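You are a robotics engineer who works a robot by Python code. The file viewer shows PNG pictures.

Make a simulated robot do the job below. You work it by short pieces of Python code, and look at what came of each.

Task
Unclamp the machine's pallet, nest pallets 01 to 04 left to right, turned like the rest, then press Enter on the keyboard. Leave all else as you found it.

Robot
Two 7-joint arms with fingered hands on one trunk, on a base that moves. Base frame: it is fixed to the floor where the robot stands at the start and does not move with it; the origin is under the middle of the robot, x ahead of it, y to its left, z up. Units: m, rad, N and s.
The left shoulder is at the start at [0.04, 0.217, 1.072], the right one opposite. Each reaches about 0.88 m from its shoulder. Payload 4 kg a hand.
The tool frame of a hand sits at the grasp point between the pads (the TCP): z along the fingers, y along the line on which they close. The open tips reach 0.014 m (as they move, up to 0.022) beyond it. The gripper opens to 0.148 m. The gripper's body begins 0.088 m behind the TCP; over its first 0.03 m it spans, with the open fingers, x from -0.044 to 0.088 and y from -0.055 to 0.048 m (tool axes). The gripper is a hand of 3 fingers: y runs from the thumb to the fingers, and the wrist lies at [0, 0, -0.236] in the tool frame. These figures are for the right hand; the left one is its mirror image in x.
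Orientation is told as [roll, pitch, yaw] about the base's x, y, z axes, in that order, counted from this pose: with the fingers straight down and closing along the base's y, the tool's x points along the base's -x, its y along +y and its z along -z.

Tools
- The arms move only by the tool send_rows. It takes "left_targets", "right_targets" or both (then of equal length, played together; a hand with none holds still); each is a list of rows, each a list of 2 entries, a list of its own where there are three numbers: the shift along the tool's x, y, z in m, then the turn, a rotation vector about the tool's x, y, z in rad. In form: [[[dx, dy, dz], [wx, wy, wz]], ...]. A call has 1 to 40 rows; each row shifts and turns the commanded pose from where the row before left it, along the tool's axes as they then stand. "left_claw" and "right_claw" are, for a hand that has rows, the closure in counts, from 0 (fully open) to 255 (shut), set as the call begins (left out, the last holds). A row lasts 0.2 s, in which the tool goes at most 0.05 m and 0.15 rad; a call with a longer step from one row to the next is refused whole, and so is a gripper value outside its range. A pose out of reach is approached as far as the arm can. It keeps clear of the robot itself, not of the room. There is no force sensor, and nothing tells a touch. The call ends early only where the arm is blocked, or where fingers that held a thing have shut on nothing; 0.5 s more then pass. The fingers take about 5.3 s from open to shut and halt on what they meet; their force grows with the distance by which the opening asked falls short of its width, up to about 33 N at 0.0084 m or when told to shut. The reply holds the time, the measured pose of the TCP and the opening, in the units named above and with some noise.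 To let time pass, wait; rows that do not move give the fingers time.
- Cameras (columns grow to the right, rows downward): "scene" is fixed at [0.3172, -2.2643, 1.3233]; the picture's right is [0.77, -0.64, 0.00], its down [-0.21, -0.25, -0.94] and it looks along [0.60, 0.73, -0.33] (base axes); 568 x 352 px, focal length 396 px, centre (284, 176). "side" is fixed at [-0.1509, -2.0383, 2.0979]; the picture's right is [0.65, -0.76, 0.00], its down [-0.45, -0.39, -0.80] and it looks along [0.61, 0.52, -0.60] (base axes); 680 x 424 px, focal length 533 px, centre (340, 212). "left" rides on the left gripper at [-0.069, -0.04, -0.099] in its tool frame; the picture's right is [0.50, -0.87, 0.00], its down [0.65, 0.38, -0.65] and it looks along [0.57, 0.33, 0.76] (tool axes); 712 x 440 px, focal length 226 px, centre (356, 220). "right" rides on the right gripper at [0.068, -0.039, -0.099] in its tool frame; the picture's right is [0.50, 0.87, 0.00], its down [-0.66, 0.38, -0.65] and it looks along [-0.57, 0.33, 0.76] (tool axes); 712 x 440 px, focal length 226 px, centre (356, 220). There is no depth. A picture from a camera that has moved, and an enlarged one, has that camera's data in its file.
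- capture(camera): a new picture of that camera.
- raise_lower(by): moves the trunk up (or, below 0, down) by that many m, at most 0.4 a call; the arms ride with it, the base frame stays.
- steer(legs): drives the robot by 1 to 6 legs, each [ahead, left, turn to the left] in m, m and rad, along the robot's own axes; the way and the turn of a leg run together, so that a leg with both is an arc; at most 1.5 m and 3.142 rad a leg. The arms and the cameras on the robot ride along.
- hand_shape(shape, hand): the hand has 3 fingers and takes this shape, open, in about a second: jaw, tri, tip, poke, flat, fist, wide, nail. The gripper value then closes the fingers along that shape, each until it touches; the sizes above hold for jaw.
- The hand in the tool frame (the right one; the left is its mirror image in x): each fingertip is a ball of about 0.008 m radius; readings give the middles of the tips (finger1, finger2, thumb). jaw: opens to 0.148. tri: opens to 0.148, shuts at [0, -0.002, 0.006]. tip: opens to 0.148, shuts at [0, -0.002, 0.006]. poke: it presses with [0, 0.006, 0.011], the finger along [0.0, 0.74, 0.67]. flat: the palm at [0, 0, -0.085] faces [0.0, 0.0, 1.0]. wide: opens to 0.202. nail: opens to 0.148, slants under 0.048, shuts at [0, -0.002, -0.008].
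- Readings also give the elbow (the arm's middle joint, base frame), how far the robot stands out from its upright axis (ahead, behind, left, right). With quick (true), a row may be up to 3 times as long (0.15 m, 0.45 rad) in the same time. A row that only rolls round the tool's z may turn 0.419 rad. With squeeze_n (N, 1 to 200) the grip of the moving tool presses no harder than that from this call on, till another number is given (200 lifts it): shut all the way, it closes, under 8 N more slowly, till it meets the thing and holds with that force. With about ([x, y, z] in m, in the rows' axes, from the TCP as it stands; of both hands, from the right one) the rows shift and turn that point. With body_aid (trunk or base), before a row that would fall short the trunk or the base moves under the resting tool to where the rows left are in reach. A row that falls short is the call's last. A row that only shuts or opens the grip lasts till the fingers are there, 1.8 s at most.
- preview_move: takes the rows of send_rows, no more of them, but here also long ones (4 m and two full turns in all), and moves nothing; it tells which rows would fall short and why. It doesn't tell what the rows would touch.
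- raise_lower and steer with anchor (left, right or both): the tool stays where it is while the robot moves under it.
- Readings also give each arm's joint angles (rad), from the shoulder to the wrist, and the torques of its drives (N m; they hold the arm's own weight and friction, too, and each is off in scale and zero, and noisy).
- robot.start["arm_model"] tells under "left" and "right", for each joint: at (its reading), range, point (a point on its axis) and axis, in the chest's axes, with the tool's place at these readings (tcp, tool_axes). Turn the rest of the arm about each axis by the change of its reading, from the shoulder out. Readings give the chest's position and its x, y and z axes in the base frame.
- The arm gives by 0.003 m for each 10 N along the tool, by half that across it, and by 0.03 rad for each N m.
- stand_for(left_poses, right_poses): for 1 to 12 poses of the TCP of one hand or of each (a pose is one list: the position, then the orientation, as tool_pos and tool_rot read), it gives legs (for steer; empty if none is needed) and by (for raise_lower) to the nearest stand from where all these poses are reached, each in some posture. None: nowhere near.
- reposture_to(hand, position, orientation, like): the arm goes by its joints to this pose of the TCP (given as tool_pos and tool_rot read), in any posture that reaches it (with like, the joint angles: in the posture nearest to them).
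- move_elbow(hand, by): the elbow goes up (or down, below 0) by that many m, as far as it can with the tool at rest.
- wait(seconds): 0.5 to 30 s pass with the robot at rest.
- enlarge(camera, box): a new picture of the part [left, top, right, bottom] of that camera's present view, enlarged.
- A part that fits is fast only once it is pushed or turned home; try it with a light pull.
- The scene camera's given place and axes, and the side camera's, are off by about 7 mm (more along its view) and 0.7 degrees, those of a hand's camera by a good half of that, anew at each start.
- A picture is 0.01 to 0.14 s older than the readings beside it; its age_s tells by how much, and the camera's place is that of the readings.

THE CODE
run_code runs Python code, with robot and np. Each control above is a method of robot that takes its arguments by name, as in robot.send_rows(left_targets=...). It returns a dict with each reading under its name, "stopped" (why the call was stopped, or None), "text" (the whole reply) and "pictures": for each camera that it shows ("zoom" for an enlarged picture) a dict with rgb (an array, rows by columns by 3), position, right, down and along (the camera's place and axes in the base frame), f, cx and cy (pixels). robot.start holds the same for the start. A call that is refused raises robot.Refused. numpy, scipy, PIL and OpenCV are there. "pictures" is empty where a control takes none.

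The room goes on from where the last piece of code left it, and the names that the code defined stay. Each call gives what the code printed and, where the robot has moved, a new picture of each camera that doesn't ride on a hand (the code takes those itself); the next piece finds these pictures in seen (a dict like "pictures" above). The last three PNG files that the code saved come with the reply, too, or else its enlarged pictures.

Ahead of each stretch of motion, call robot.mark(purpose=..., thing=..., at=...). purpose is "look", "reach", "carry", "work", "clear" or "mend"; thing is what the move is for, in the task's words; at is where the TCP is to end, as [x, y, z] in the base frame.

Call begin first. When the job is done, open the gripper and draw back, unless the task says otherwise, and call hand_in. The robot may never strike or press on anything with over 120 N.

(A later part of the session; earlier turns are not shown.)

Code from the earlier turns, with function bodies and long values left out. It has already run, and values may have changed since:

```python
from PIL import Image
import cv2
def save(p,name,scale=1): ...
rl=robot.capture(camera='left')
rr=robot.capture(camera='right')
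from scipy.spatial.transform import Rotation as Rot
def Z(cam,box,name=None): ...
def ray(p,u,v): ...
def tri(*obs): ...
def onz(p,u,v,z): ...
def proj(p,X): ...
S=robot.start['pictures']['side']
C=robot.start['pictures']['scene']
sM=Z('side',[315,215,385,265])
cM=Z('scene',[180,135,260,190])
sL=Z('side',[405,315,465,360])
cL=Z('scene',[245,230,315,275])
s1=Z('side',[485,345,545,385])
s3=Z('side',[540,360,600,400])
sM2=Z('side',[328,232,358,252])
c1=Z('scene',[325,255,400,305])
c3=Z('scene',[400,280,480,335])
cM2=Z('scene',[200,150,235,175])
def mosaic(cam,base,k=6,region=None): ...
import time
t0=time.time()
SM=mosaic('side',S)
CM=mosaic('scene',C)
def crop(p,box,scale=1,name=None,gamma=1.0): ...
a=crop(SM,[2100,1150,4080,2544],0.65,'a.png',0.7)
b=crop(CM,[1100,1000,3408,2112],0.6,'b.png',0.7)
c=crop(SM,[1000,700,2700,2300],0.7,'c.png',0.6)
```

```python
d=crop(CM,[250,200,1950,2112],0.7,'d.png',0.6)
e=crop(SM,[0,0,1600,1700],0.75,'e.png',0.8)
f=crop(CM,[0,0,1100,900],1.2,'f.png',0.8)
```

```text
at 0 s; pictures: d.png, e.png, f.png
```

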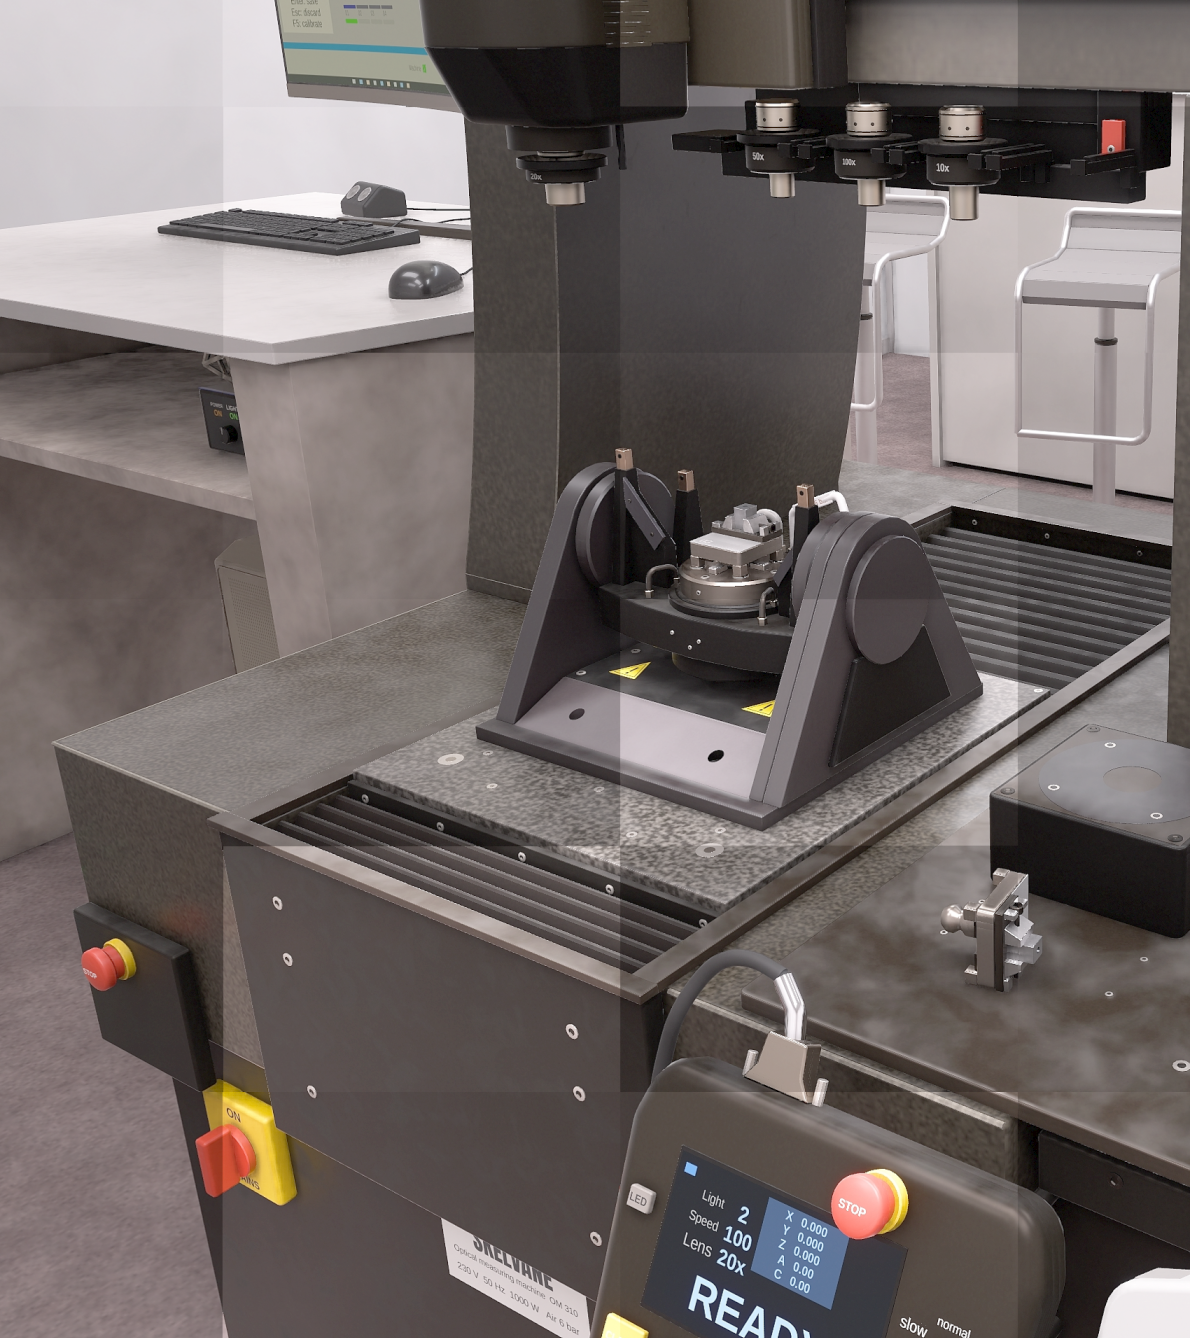

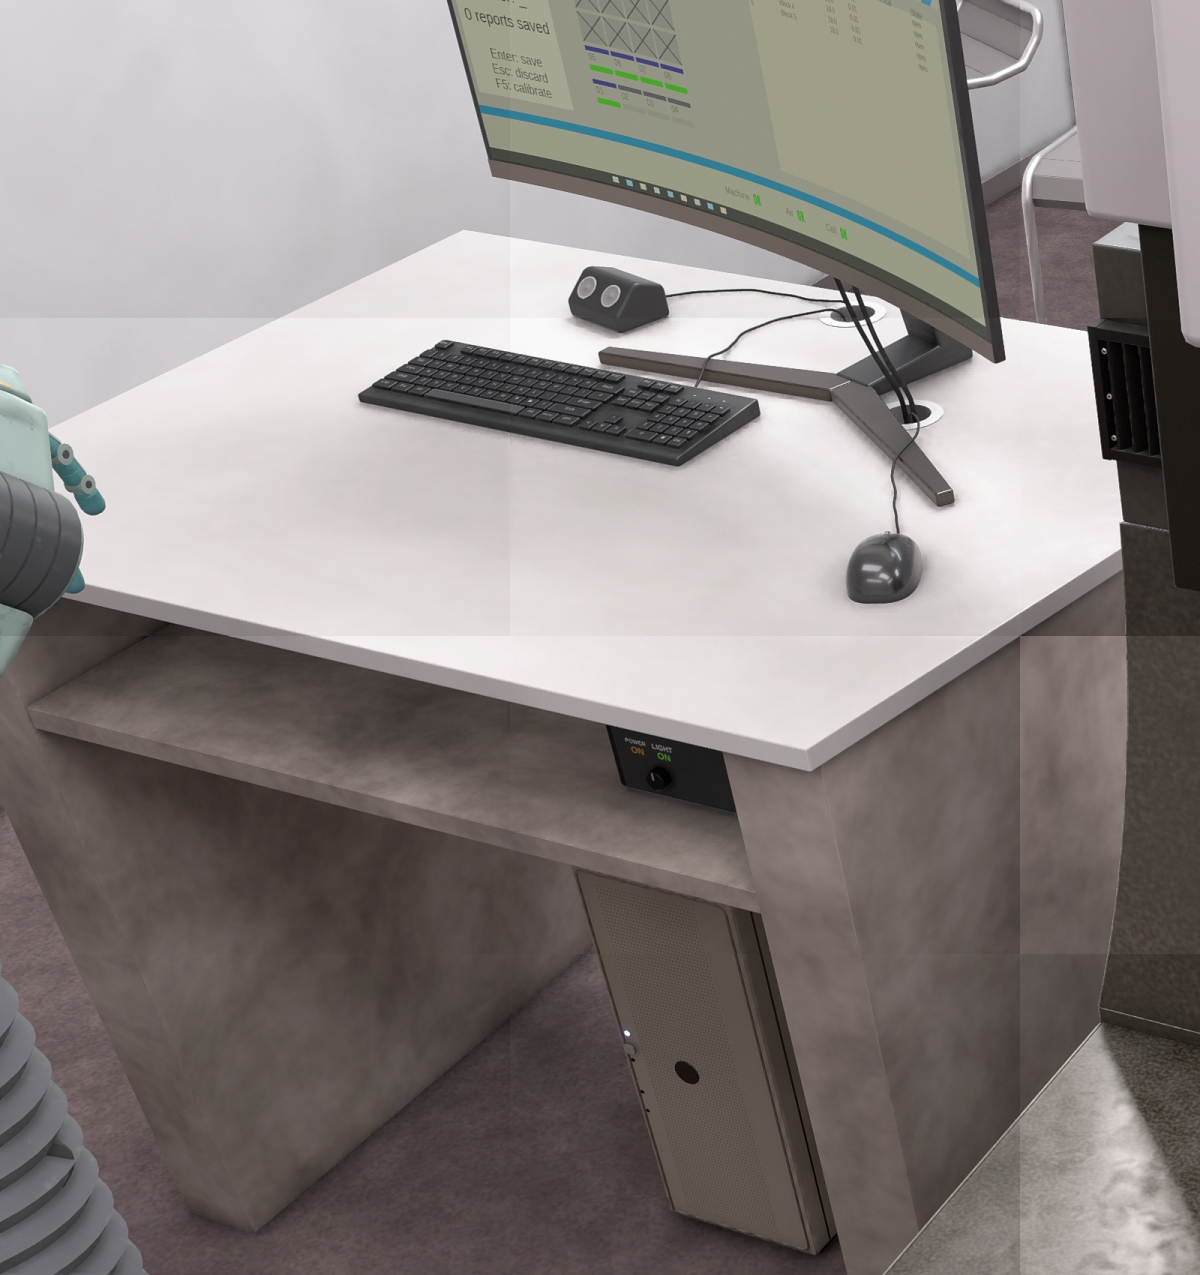

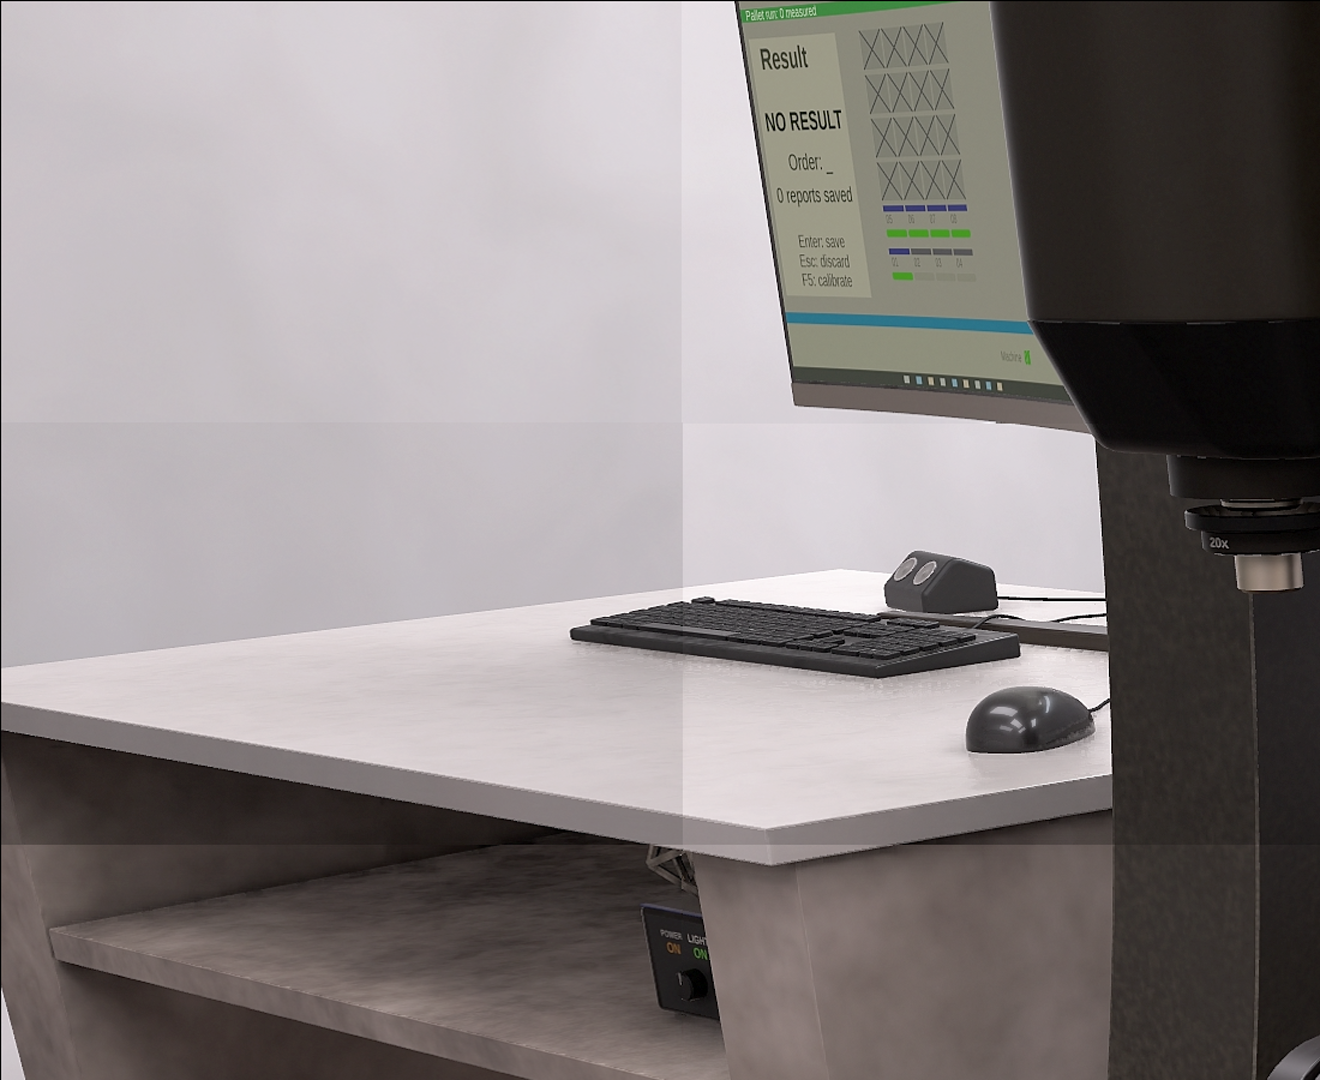

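```python
from scipy.optimize import least_squares
def N(p,u,v): return np.array([(u-p['cx'])/p['f'],(v-p['cy'])/p['f']])
def ringc(M,n,rad):
    u=M['cx']+M['f']*n[0];v=M['cy']+M['f']*n[1]
    for it in range(3):
        l=int(u-rad);t=int(v-rad)
        g=M['rgb'][t:t+2*rad+1,l:l+2*rad+1].astype(float).mean(2)
        g=cv2.resize(g,None,fx=4,fy=4,interpolation=cv2.INTER_CUBIC)
        bg=np.median(np.r_[g[0],g[-1],g[:,0],g[:,-1]]);m=(g>bg+0.45*(np.percentile(g,99)-bg)).astype(np.uint8)
        pts=cv2.findNonZero(m);h=cv2.convexHull(pts);mo=cv2.moments(h)
        u=l+(mo['m10']/mo['m00']+.5)/4;v=t+(mo['m01']/mo['m00']+.5)/4
    return N(M,u,v)
PT={}
def add(name,ps,us,pc,uc,rad=None):
    ns,nc=N(ps,us[0]+.5,us[1]+.5),N(pc,uc[0]+.5,uc[1]+.5)
    if rad:
        n1,n2=ringc(SM,ns,rad),ringc(CM,nc,rad)
        print(name,(n1-ns)*SM['f'],(n2-nc)*CM['f'])
        ns,nc=n1,n2
    PT[name]=(ns,nc,0.5 if rad else 1.2)
add('t1',a,(494,681),b,(503,433),20);add('t2',a,(541,474),b,(635,281),18);add('t3',a,(554,417),b,(668,244),16)
add('t4',a,(1065,551),b,(1251,399),22);add('t5',a,(1067,617),b,(1247,455),22);add('t6',a,(427,574),b,(470,342),10);add('t7',a,(416,615),b,(440,372),10)
add('n1',a,(932,748),b,(1026,532),20)
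add('b1',a,(351,371),b,(441,158),13);add('b2',a,(441,394),b,(526,180),13);add('b3',a,(330,432),b,(393,194),13);add('b4',a,(422,458),b,(481,219),13)
add('f1',c,(398,930),d,(277,902),14);add('f2',c,(403,970),d,(288,959),14);add('f3',c,(415,1061),d,(311,1091),14);add('f4',c,(755,1047),d,(571,1031),16);add('f5',c,(755,1086),d,(579,1094),16)
add('g1',c,(496,753),d,(450,759));add('g2',c,(807,848),d,(709,850));add('g3',c,(996,579),d,(1038,690))
add('h1',c,(600,688),d,(576,714));add('h2',c,(765,734),d,(715,756))
add('r1',c,(796,278),d,(974,522));add('r2',c,(883,296),d,(1046,536));add('r3',c,(990,319),d,(1139,553))
add('red',c,(1143,194),d,(1110,149))
add('mc',c,(67,768),d,(53,744))
add('d1',e,(807,750),f,(767,830));add('d2',e,(463,230),f,(840,569))
add('sp1',e,(586,287),f,(905,569));add('sp2',e,(610,295),f,(925,573));add('gr',e,(609,102),f,(902,276));add('ok',e,(757,200),f,(1027,357))
add('mon',e,(492,176),f,(795,404))
add('mtop',sM2,(369,41),cM2,(306,54))
add('p04',s1,(243.5,119),c1,(224,89));add('p02',s3,(268,139),c3,(202,70))
names=list(PT)
def camcorr(base,x):
    R0=np.stack([base['right'],base['down'],base['along']],1)
    U,_,Vt=np.linalg.svd(R0);R0=U@Vt
    return np.array(base['position'])+R0@x[:3],R0@Rot.from_rotvec(x[3:6]).as_matrix()
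def pn(cam,X):
    q=(X-cam[0])@cam[1];return q[...,:2]/q[...,2:]
X0=np.array([tri((S,S['cx']+S['f']*PT[k][0][0],S['cy']+S['f']*PT[k][0][1]),(C,C['cx']+C['f']*PT[k][1][0],C['cy']+C['f']*PT[k][1][1]))[0] for k in names])
groups=[['t1','t2','t3','t4','t5','t6','t7'],['b1','b2','b3','b4'],['g1','g2','g3'],['d1','d2'],['r1','r2','r3'],['f1','f4'],['f2','f5'],['p04','p02']]
def res(x):
    cs=camcorr(S,x[:6]);cc=camcorr(C,x[6:12]);X=x[12:].reshape(-1,3);D=dict(zip(names,X))
    r=[x[:12]/np.tile([.005,.005,.01,.008,.008,.008],2)]
    for k in names:
        r+= [(pn(cs,D[k])-PT[k][0])*SM['f']/PT[k][2],(pn(cc,D[k])-PT[k][1])*CM['f']/PT[k][2]]
    for g in groups:
        z=np.array([D[k][2] for k in g]);r.append((z-z.mean())/0.0003)
    for g in [['f1','f2','f3'],['f4','f5']]:
        z=np.array([D[k][:2] for k in g]);r.append(((z-z.mean(0))/0.0003).ravel())
    return np.concatenate(r)
sol=least_squares(res,np.r_[np.zeros(12),X0.ravel()],loss='soft_l1',x_scale=0.01)
print(sol.x[:12],sol.cost)
rr_=res(sol.x)[12:12+4*len(names)].reshape(-1,4)
for k,X,q in zip(names,sol.x[12:].reshape(-1,3),rr_): print(k,X,q.round(1))
```

```text
t1 [0.6222 0.1652] [-0.9275  0.0687]
t2 [ 0.6046 -0.8075] [0.7087 0.3411]
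t3 [ 0.3721 -0.4765] [ 0.7261 -0.8113]
t4 [-0.5455  0.0065] [ 0.877  -0.2466]
t5 [ 0.3339 -1.1057] [ 0.4843 -0.1719]
t6 [-0.2282 -0.1321] [ 0.2925 -0.5896]
t7 [-0.5034  0.1959] [ 0.2333 -0.9665]
n1 [0.589 0.807] [-0.7042  0.3392]
b1 [-0.5927 -0.7416] [0.2656 0.1636]
b2 [-0.4579  0.4601] [0.0779 0.0613]
b3 [-0.8223  0.4912] [-0.4591  0.5921]
b4 [ 0.509  -0.4863] [-0.2631 -0.4075]
f1 [-0.527   0.2191] [0.0139 0.8076]
f2 [ 0.0463 -1.0092] [-0.9243 -0.212 ]
f3 [ 0.6733 -1.0383] [ 0.6003 -0.0102]
f4 [ 0.2291 -0.5565] [ 0.861  -0.2367]
f5 [-0.2572 -0.4045] [-0.3458 -1.2935]
[-0.0001  0.001  -0.0031 -0.0039  0.006   0.0062  0.0003 -0.0007  0.0043 -0.0183 -0.0104  0.0019] 5.096598845653221
t1 [ 0.8925 -1.7019  0.7457] [-0.1 -0.1  0.1  0.1]
t2 [ 1.1122 -1.6278  0.7457] [-0.1 -0.   0.   0. ]
t3 [ 1.1807 -1.6047  0.7457] [-0.  0.  0.  0.]
t4 [ 1.3144 -2.0012  0.7457] [ 0.1 -0.1 -0.1  0.1]
t5 [ 1.2459 -2.0243  0.7457] [ 0.  0. -0. -0.]
t6 [ 0.9518 -1.6078  0.7457] [ 0.1 -0.  -0.1 -0. ]
t7 [ 0.909  -1.6222  0.7457] [ 0.1  0.1 -0.1 -0.1]
n1 [ 1.0216 -1.9872  0.779 ] [ 0.3 -0.2 -0.2  0.1]
b1 [ 1.051  -1.4652  0.8126] [-0. -0. -0.  0.]
b2 [ 1.076  -1.5394  0.8126] [-0.2  0.2  0.2 -0.2]
b3 [ 0.9769 -1.4902  0.8126] [-0.  0.  0.  0.]
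b4 [ 1.0019 -1.5644  0.8126] [-0.1  0.1  0.1 -0.1]
f1 [ 0.5735 -1.0806  0.6891] [ 0.1  0.1 -0.  -0.1]
f2 [ 0.5736 -1.0807  0.6409] [ 0.1 -0.1 -0.1  0. ]
f3 [ 0.5736 -1.0807  0.5226] [ 0.  -0.2 -0.1  0.1]
f4 [ 0.671  -1.3699  0.6892] [ 0.  -0.2 -0.   0.2]
f5 [ 0.671  -1.3699  0.641 ] [-0.1 -0.   0.1  0.1]
g1 [ 0.7258 -1.0443  0.7455] [-0.1 -0.1  0.1  0.2]
g2 [ 0.811  -1.3073  0.7454] [ 0.1  0.1 -0.1 -0.2]
g3 [ 1.1737 -1.2383  0.7455] [ 0.1 -0.  -0.1  0. ]
h1 [ 0.8216 -1.0746  0.7678] [-0.1  0.1  0.1 -0.1]
h2 [ 0.8699 -1.2153  0.7672] [-0.2  0.2  0.2 -0.2]
r1 [ 1.4633 -0.7733  0.7263] [ 0.2 -0.1 -0.2  0.1]
r2 [ 1.4956 -0.868   0.7263] [-0.4  0.4  0.5 -0.4]
r3 [ 1.5348 -0.9821  0.7263] [-0.3  0.1  0.3 -0.1]
red [ 1.1485 -1.3497  1.2111] [-0.1  0.   0.1 -0. ]
mc [ 0.4916 -0.7722  0.7313] [-0.3  0.5  0.3 -0.4]
d1 [ 0.8197 -0.3763  0.9628] [ 0.1 -0.  -0.1 -0.1]
d2 [1.3141 1.0426 0.9629] [ 0.2 -0.3 -0.2  0.6]
sp1 [1.2558 0.6448 1.0021] [ 0.1 -0.1 -0.1  0.1]
sp2 [1.2599 0.6002 1.002 ] [-0.  0.  0. -0.]
gr [1.219  0.4272 1.2754] [-0.2  0.2  0.3 -0.2]
ok [1.2372 0.2036 1.2138] [ 0.1 -0.1 -0.1  0.1]
mon [1.1749 0.643  1.1593] [ 0.3 -0.4 -0.5  0.4]
mtop [ 0.965  -1.1171  0.926 ] [-0.  0.  0. -0.]
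p04 [ 0.9208 -1.7686  0.8215] [-0.  0.  0. -0.]
p02 [ 0.9714 -1.92    0.8215] [ 0.1 -0.1 -0.1  0. ]
at 0 s; pictures: none, as the robot has not moved
```

```python
CAM={'side':camcorr(S,sol.x[:6]),'scene':camcorr(C,sol.x[6:12])}
PV=dict(zip(names,sol.x[12:].reshape(-1,3)))
YAW=np.radians(18.63)
RM=Rot.from_euler('z',YAW).as_matrix()
# machine frame M (in vision units): origin below, x into machine, y left
OM=np.array([0.9,-1.77,0.0])
def v2m(X): return (np.asarray(X)-OM)@RM
CAMM={k:(v2m(v[0]),RM.T@v[1]) for k,v in CAM.items()}
def fix(p,cam=None):
    if cam is None: cam='side' if p['position'][2]>1.8 else 'scene'
    q=dict(p);o,R=CAMM[cam];q.update(position=o,right=R[:,0],down=R[:,1],along=R[:,2]);return q
def ZM(cam,X,half,name=None,scale=1,gamma=1):
    base=fix(S if cam=='side' else C);u,v=proj(base,X)[0]
    dist=(np.array(X)-base['position'])@base['along'];h=half*base['f']/dist
    H,W=base['rgb'].shape[:2];w=h*W/H
    u=np.clip(u,w,W-w);v=np.clip(v,h,H-h)
    p=fix(Z(cam,[u-w,v-h,u+w,v+h]),cam)
    return crop(p,[0,0,W,H],scale,name,gamma)
def ortho(p,x0,x1,y0,y1,z,res=0.0002,gamma=0.7,grid=0.01):
    xs=np.arange(x1,x0,-res);ys=np.arange(y1,y0,-res)
    Y,X=np.meshgrid(ys,xs);P=np.stack([X,Y,np.full_like(X,z)],-1).reshape(-1,3)
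    uv=proj(p,P).reshape(X.shape+(2,)).astype(np.float32)-0.5
    im=cv2.remap(p['rgb'],uv[...,0],uv[...,1],cv2.INTER_CUBIC)
    im=(255*(im/255.)**gamma).astype(np.uint8)
    for x in np.arange(np.ceil(x0/grid)*grid,x1,grid):
        v=int(round((x1-x)/res));cv2.line(im,(0,v),(12,v),(0,255,0),1);cv2.putText(im,'%d'%round(x*1000),(14,v+4),0,0.35,(0,255,0))
    for y in np.arange(np.ceil(y0/grid)*grid,y1,grid):
        u=int(round((y1-y)/res));cv2.line(im,(u,0),(u,12),(0,255,0),1);cv2.putText(im,'%d'%round(y*1000),(u-12,24),0,0.35,(0,255,0))
    return im
SMm,CMm=fix(SM),fix(CM)
for k in ['p04','p02','mtop','n1','f1','f4','d1','mc']: print(k,v2m(PV[k]))
Image.fromarray(np.vstack([ortho(SMm,-0.05,0.08,-0.29,0.05,0.779,0.00025,0.5),ortho(CMm,-0.05,0.08,-0.29,0.05,0.779,0.00025,0.5)])).save('a.png')
p1=ZM('side',v2m(PV['p02'])-[0.012,0,0.02],0.04,'b.png',2,0.6);p2=ZM('scene',v2m(PV['p02'])-[0.012,0,0.02],0.04,'c.png',2.4,0.6)
```

```text
p04 [ 0.0202 -0.0054  0.8215]
p02 [ 0.0198 -0.165   0.8215]
mtop [0.2701 0.5979 0.926 ]
n1 [ 0.0458 -0.2447  0.779 ]
f1 [-0.0891  0.7575  0.6891]
f4 [-0.0892  0.4523  0.6892]
d1 [0.3692 1.3463 0.9628]
mc [-0.0682  1.076   0.7313]
at 0 s; pictures: a.png, b.png, c.png
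```

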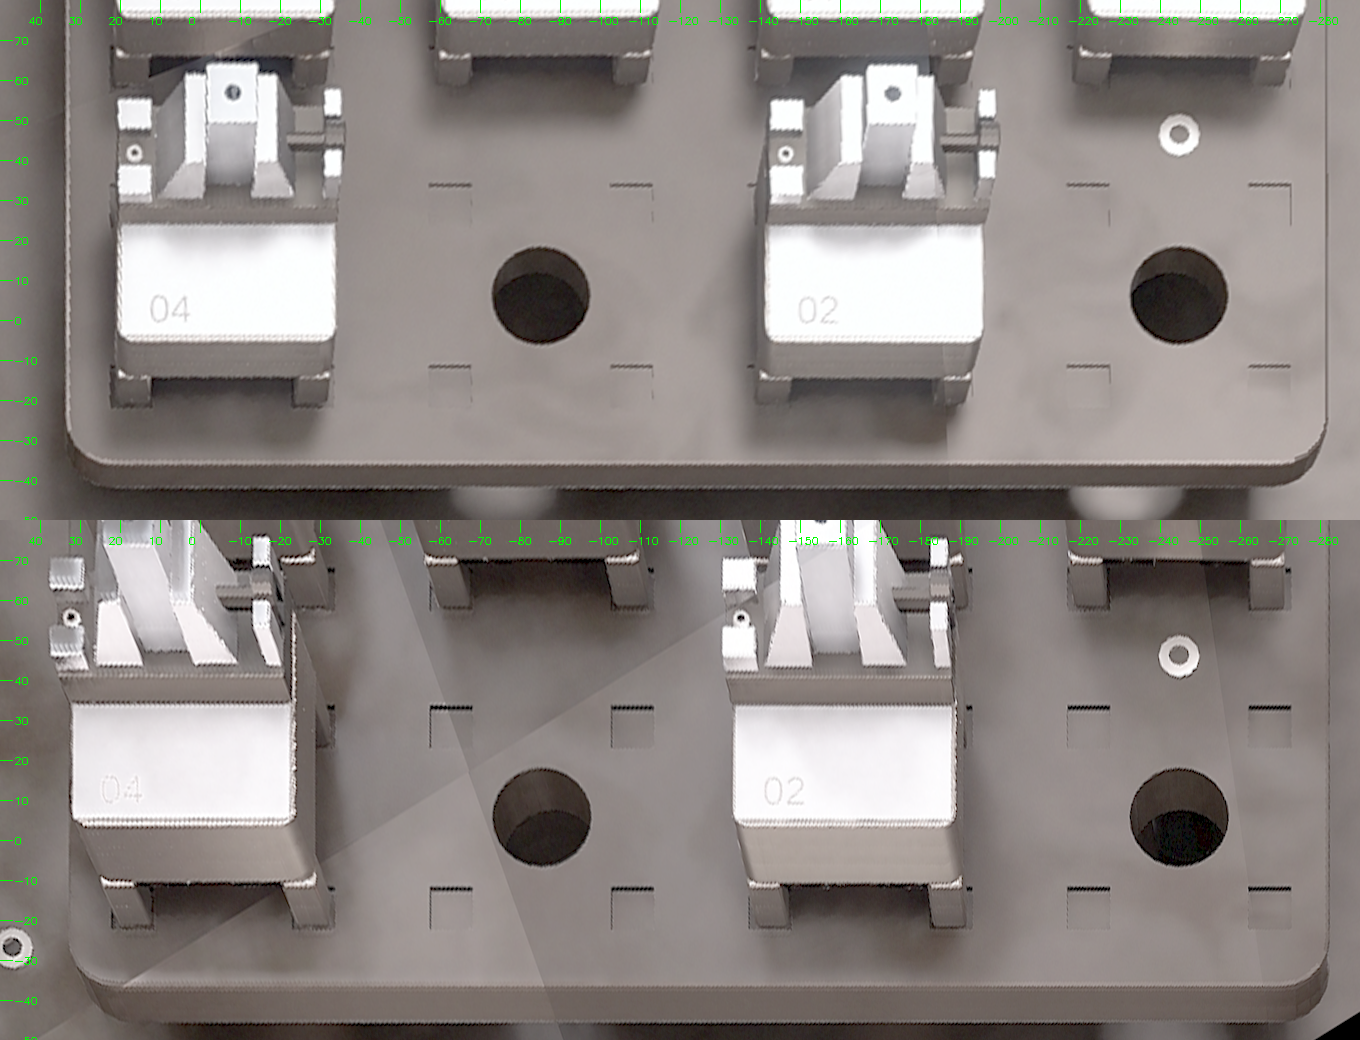

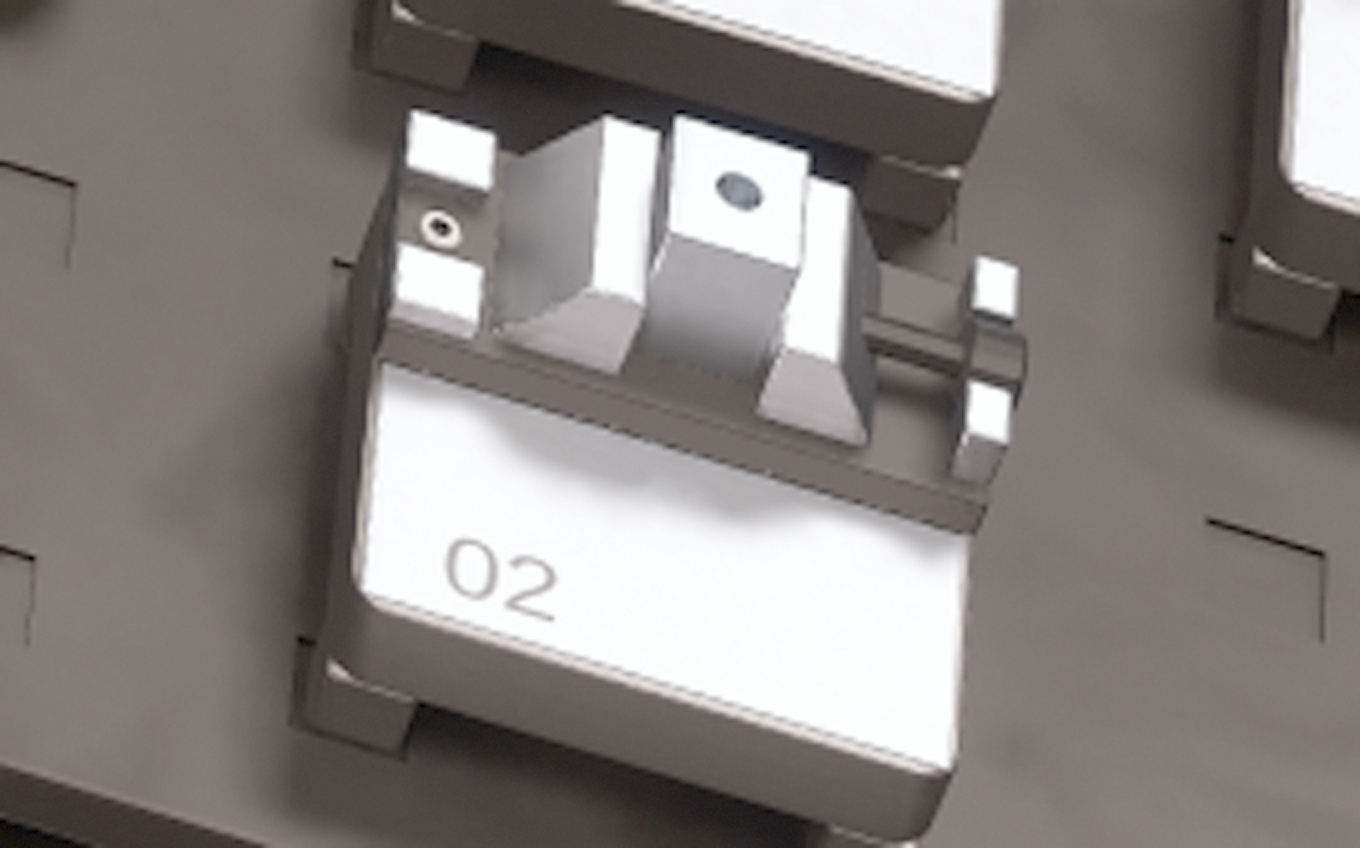

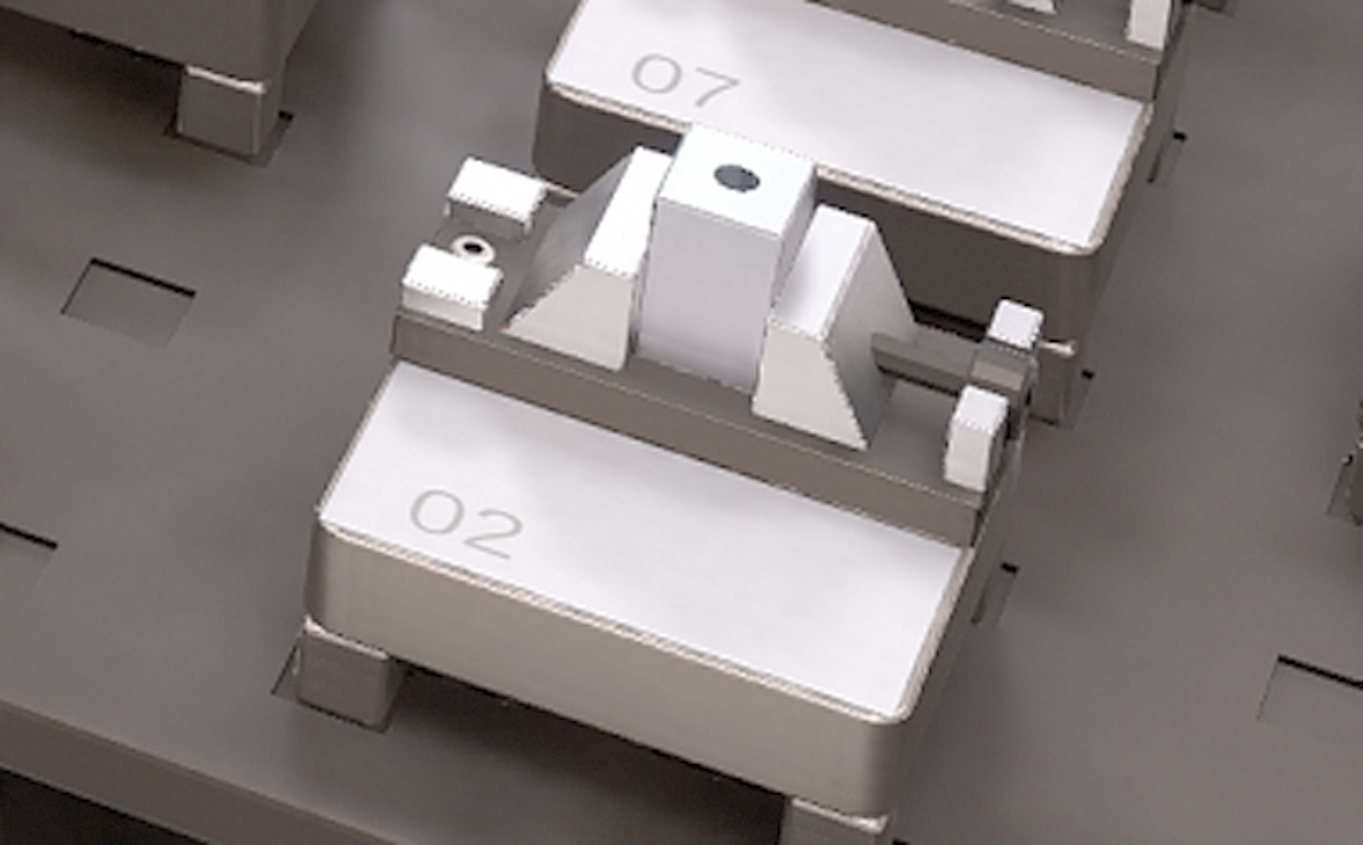

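```python
NEST=[np.array([0.0060,y,0.779]) for y in (-0.0054,-0.0852,-0.165,-0.2447)]
L={'blkBL':((674,115),(693,124)),'blkBR':((810,154),(815,162)),'blkFR':((800,270),(782,231)),'blkFL':((668,230),(658,193)),
'vbL':((381,360),(394,358)),'vbR':((974,535),(968,547)),'vtL':((387,327),(397,317)),'vtR':((983,503),(976,507)),
'footT':((328,665),(306,622)),'footB':((402,755),(385,730)),
'jawL_fb_out':((495,337),(503,331)),'jawL_fb_in':((618,373),(622,369)),'jawL_ft_out':((590,287),(583,262)),'jawL_ft_in':((641,302),(632,278)),'jawL_bt_out':((606,115),(638,146)),
'jawR_fb_out':((866,446),(864,448)),'jawR_fb_in':((759,414),(753,411)),'jawR_ft_out':((836,360),(820,339)),'jawR_bt_out':((850,188),(868,220)),
'sL_b':((410,109),(468,157)),'sL_b2':((496,134),(545,181)),'sL_f':((394,292),(404,280)),'sR_b':((1019,267),(1041,311)),'sR_f':((1004,441),(988,434)),'screw':((440,228),(472,247))}
for k,(u,w) in L.items():
    X,e_=tri((p1,*u),(p2,*w));print(k,((X-NEST[2])*1000).round(1),(e_*1000).round(2))
XL=tri((fix(sL),340,240),(fix(cL),275,195))[0];print(XL)
q1=ZM('side',XL,0.045,'b.png',2,0.6);q2=ZM('scene',XL,0.045,'c.png',2.4,0.6)
```

```text
blkBL [21.6  6.1 41.5] [0.03 0.03]
blkBR [20.5 -5.7 42.6] [0.26 0.26]
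blkFR [ 5.9 -5.6 43.7] [0.13 0.13]
blkFL [ 6.8  6.  42.8] [0.17 0.17]
vbL [ 0.9 26.4 19.8] [0.2 0.2]
vbR [  0.7 -26.7  20.2] [0.19 0.19]
vtL [ 1.6 26.8 24. ] [0.14 0.14]
vtR [  1.7 -26.6  24. ] [0.07 0.07]
footT [-25.   26.3   6.7] [0.02 0.02]
footB [-26.3  17.7  -1.2] [0.02 0.02]
jawL_fb_out [ 3.3 17.4 25. ] [0.09 0.09]
jawL_fb_in [ 3.4  6.3 25. ] [0.04 0.04]
jawL_ft_out [ 4.1 11.1 34.9] [0.07 0.07]
jawL_ft_in [ 4.1  6.6 34.9] [0.08 0.08]
jawL_bt_out [24.3 11.1 35.4] [0.15 0.15]
jawR_fb_out [  3.5 -15.9  25. ] [0. 0.]
jawR_fb_in [ 2.6 -6.1 25.9] [0.2 0.2]
jawR_ft_out [  3.8 -10.7  35.1] [0.1 0.1]
jawR_bt_out [ 23.5 -10.7  36. ] [0.28 0.28]
sL_b [25.5 26.9 27.2] [0.01 0.01]
sL_b2 [24.9 19.3 27.8] [0.1 0.1]
sL_f [ 3.3 27.  27. ] [0.12 0.12]
sR_b [ 23.7 -26.9  31.9] [0.17 0.17]
sR_f [  3.4 -26.5  31.1] [0.21 0.21]
screw [13.6 23.1 25.8] [0.06 0.06]
[0.038  0.2064 0.7775]
at 0 s; pictures: b.png, c.png
```

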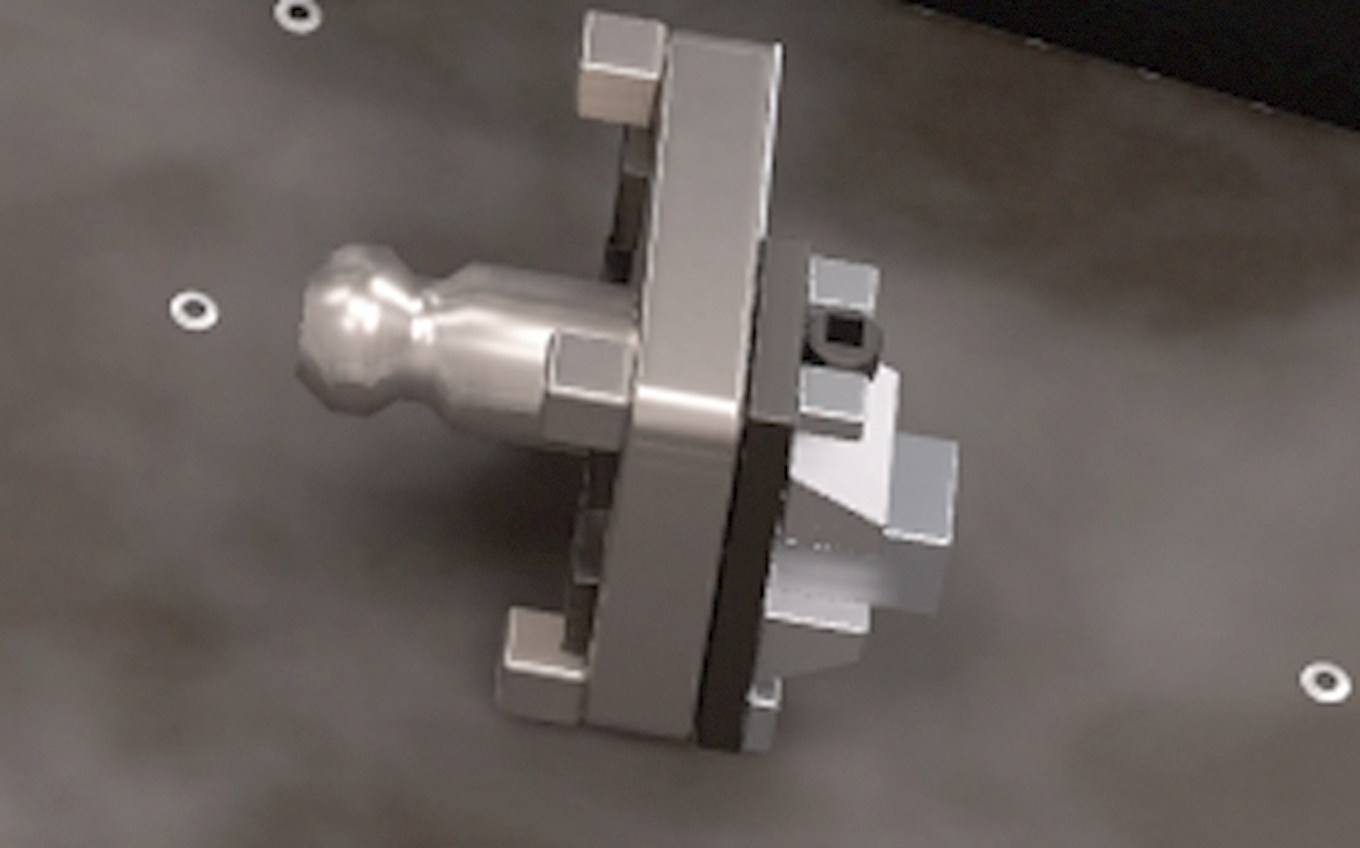

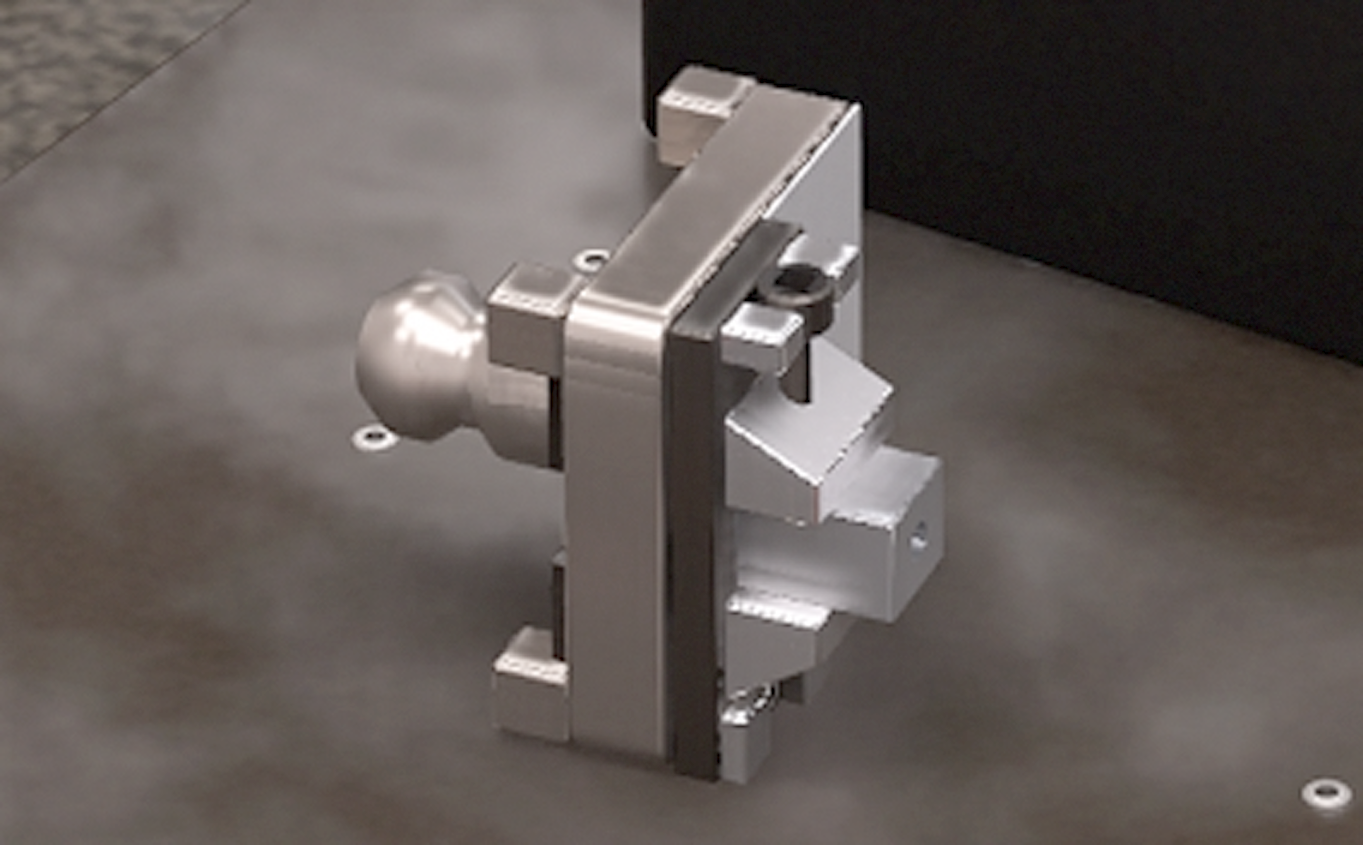

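```python
am,bm,cm,dm,em,fm=[fix(x) for x in (a,b,c,d,e,f)]
Sm,Cm=fix(S),fix(C)
def T(n,*o):
    X,e_=tri(*o);print(n,X,(e_*1000).round(1));return X
T('lens bottom',(cm,595,258),(dm,565,201))
T('head corner front-right (chamfer)',(cm,644,166),(dm,590,55))
T('head corner back-right',(cm,708,90),(dm,688,50))
T('50x',(cm,779,194),(dm,781,194));T('100x',(cm,886,217),(dm,871,203));T('10x',(cm,991,244),(dm,963,216))
T('postFL',(fix(sM),35,44),(fix(cM),93,35));T('postBL',(fix(sM),116,28),(fix(cM),187,67));T('postFR',(fix(sM),477,156),(fix(cM),370,90))
T('hose',(fix(sM),460,90),(fix(cM),418,102));T('hose2',(fix(sM),358,105),(fix(cM),351,125));T('loop',(fix(sM),297,101),(fix(cM),308,128))
T('trunR top',(cm,890,500),(dm,850,513));T('trunL top',(cm,592,425),(dm,603,463))
T('stop',(am,327,848),(bm,220,556));T('LED',(am,124,834),(bm,37,548));T('blue',(am,166,812),(bm,82,521));T('screenTL',(am,157,797),(bm,76,502));T('20x',(am,211,876),(bm,120,599));T('Xtr',(am,313,846),(bm,237,582))
T('conn',(am,232,712),(bm,170,410));T('cable',(am,172,654),(bm,120,341))
T('white',(am,588,853),(bm,525,611));T('white2',(am,525,855),(bm,478,608))
T('boxFL',(am,296,442),(bm,354,200));T('boxFR',(am,445,483),(bm,497,238));T('boxBL',(am,328,352),(bm,427,146))
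T('kbFL',(em,360,400),(fm,571,638));T('kbFR',(em,679,465),(fm,878,677));T('kbBR',(em,760,415),(fm,1019,655))
T('estop',(cm,144,970),(dm,90,973));T('mains',(cm,255,1075),(dm,197,1142))
print(CAMM['side'][0],CAMM['scene'][0],v2m([0,0,0]))
for k,(u,w) in {'f1':((590,12),(690,66)),'f1b':((582,66),(659,98)),'f2':((555,332),(517,263)),'f2b':((547,390),(488,300)),'f3':((503,660),(496,668)),'blk1':((958,442),(941,457)),'blk2':((949,542),(892,525)),'blk3':((938,613),(890,622)),'vb':((792,424),(712,340)),'vb2':((742,752),(716,781)),'ball':((362,328),(428,355))}.items(): T(k,(q1,*u),(q2,*w))
g=crop(SM,[1400,0,2900,1200],0.8,'a.png',0.5);h=crop(CM,[750,0,1950,700],1.1,'b.png',0.45)
```

```text
lens bottom [0.1977 0.6945 1.17  ] [0.9 0.9]
head corner front-right (chamfer) [0.1809 0.6413 1.2744] [4.5 4.5]
head corner back-right [0.2865 0.6391 1.2776] [1.2 1.2]
50x [0.337  0.5989 1.1673] [0.2 0.2]
100x [0.3378 0.5104 1.1656] [0.4 0.4]
10x [0.3372 0.425  1.1613] [0.3 0.3]
postFL [0.2437 0.7027 0.9647] [0.1 0.1]
postBL [0.3024 0.692  0.934 ] [0. 0.]
postFR [0.2427 0.5107 0.9633] [0.2 0.2]
hose [0.3198 0.5433 0.9315] [0.9 0.9]
hose2 [0.3165 0.5875 0.9128] [0.4 0.4]
loop [0.3135 0.6147 0.9082] [0.7 0.7]
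trunR top [0.2584 0.4754 0.9469] [5.7 5.7]
trunL top [0.2601 0.7391 0.948 ] [5.5 5.5]
stop [-0.1764  0.155   0.745 ] [0.8 0.8]
LED [-0.1811  0.3048  0.6867] [0.2 0.2]
blue [-0.166   0.2774  0.7095] [0.3 0.3]
screenTL [-0.1612  0.2864  0.7172] [0.4 0.4]
20x [-0.1838  0.2338  0.6789] [2.1 2.1]
Xtr [-0.146   0.1678  0.6971] [0.4 0.4]
conn [-0.1073  0.2476  0.771 ] [0.8 0.8]
cable [-0.0928  0.3009  0.7974] [0.8 0.8]
white [-0.1196 -0.0193  0.7489] [5.8 5.8]
white2 [-0.1109  0.0188  0.7204] [0.3 0.3]
boxFL [0.1437 0.2651 0.8099] [0.4 0.4]
boxFR [0.1436 0.1397 0.8112] [0.4 0.4]
boxBL [0.2579 0.2648 0.8112] [0.3 0.3]
kbFL [0.8087 2.2589 0.9667] [0.3 0.3]
kbFR [0.8019 1.8146 0.9662] [0.3 0.3]
kbBR [0.9408 1.8099 0.967 ] [0.2 0.2]
estop [-0.1155  1.0015  0.5604] [0.1 0.1]
mains [-0.0885  0.9339  0.4067] [5.2 5.2]
[-1.0844  0.0804  2.0989] [-0.7064 -0.2802  1.3226] [-0.2874  1.9648  0.    ]
f1 [0.0709 0.2264 0.7988] [0. 0.]
f1b [0.0632 0.2254 0.7989] [0. 0.]
f2 [0.0269 0.2196 0.7986] [0.2 0.2]
f2b [0.0196 0.2185 0.7981] [0.1 0.1]
f3 [0.0208 0.219  0.7525] [0.2 0.2]
blk1 [0.0452 0.1784 0.7787] [0.1 0.1]
blk2 [0.0322 0.1765 0.778 ] [0.2 0.2]
blk3 [0.032  0.1764 0.7666] [0.4 0.4]
vb [0.0241 0.1935 0.7988] [0. 0.]
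vb2 [0.0237 0.1931 0.7458] [0.2 0.2]
ball [0.0419 0.2417 0.7728] [0.2 0.2]
at 0 s; pictures: a.png, b.png
```

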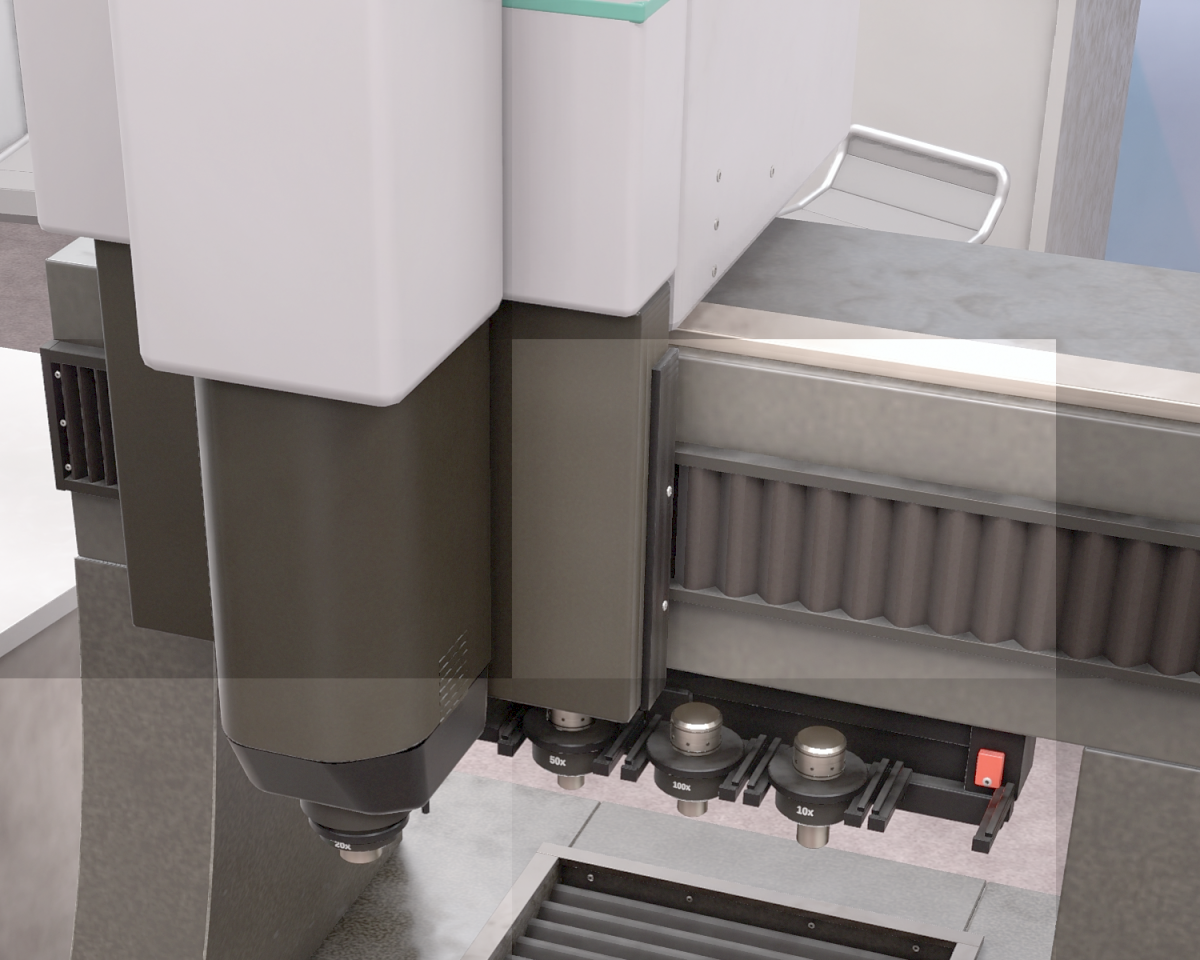

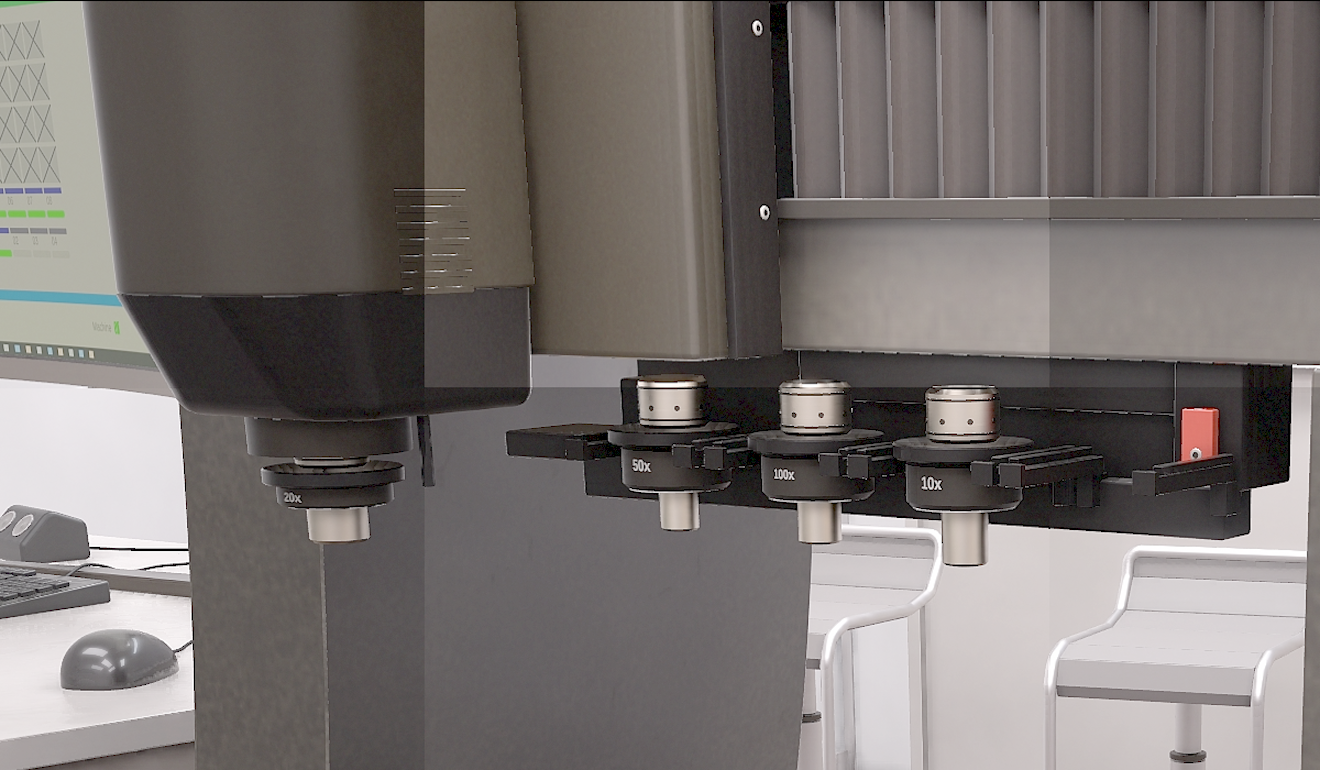

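```python
pl=rl['pictures']['left'];pr=rr['pictures']['right']
for u,v in [(320,330),(610,458),(655,485),(745,445),(1060,5),(800,5),(400,5),(615,150),(660,60)]:
    print('L',(u,v),v2m(onz(pl,u/1.5,v/1.5,0)))
for u,v in [(1060,5),(500,5),(240,5),(1060,120)]:
    print('R',(u,v),v2m(onz(pr,u/1.5,v/1.5,0)))
for u,v in [(0,424),(100,424),(220,424)]: print('S',onz(Sm,u,v,0))
AM=robot.start['arm_model']
def fk(q,hand='right'):
    m=AM[hand];R=np.eye(3);t=np.zeros(3);pts=[];axs=[]
    for i in range(7):
        p=np.array(m['point'][i]);ax=np.array(m['axis'][i]);ax=ax/np.linalg.norm(ax)
        pts.append(R@p+t);axs.append(R@ax)
        Ri=Rot.from_rotvec(ax*(q[i]-m['at'][i])).as_matrix()
        t=t+R@(p-Ri@p);R=R@Ri
    return R@np.array(m['tcp'])+t,R@np.array(m['tool_axes']).T,np.array(pts),np.array(axs)
print(fk(np.zeros(7)))
print([x for x in dir(robot) if not x.startswith('_')])
print(rr['text'])
```

```text
L (320, 330) [0.3174 3.5669 0.    ]
L (610, 458) [-1.6355  3.4414  0.    ]
L (655, 485) [-2.2239  3.4814  0.    ]
L (745, 445) [-2.1848  2.7302  0.    ]
L (1060, 5) [-0.7292  1.1633  0.    ]
L (800, 5) [-0.2241  1.6081  0.    ]
L (400, 5) [0.5522 2.2916 0.    ]
L (615, 150) [-0.1296  2.1443  0.    ]
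L (660, 60) [-0.0463  1.9131  0.    ]
R (1060, 5) [-0.3655  3.2509  0.    ]
R (500, 5) [-0.0567  1.7107  0.    ]
R (240, 5) [0.0867 0.9954 0.    ]
R (1060, 120) [-0.1484  3.5806  0.    ]
S [-0.4264  1.9112  0.    ]
S [-0.2693  1.5116  0.    ]
S [-0.0808  1.0323  0.    ]
(array([ 0.0393, -0.217 , -0.8781]), array([[-0.    ,  1.    ,  0.0039],
       [ 1.    ,  0.    ,  0.0016],
       [ 0.0016,  0.0039, -1.    ]]), array([[ 0.0359, -0.1481,  0.0007],
       [ 0.0359, -0.2182,  0.0006],
       [ 0.0363, -0.2181, -0.109 ],
       [ 0.0674, -0.2177, -0.3646],
       [ 0.0376, -0.2176, -0.4535],
       [ 0.0384, -0.2173, -0.6424],
       [ 0.0386, -0.2173, -0.6974]]), array([[ 0.    , -1.    , -0.0015],
       [-1.    ,  0.    , -0.0038],
       [ 0.0039,  0.0014, -1.    ],
       [-0.    , -1.    , -0.0015],
       [ 0.0039,  0.0015, -1.    ],
       [ 0.0019, -0.8651, -0.5015],
       [ 0.0039,  0.0016, -1.    ]]))
['Refused', 'start']
taken
at 0 s; pictures: none, as the robot has not moved
```

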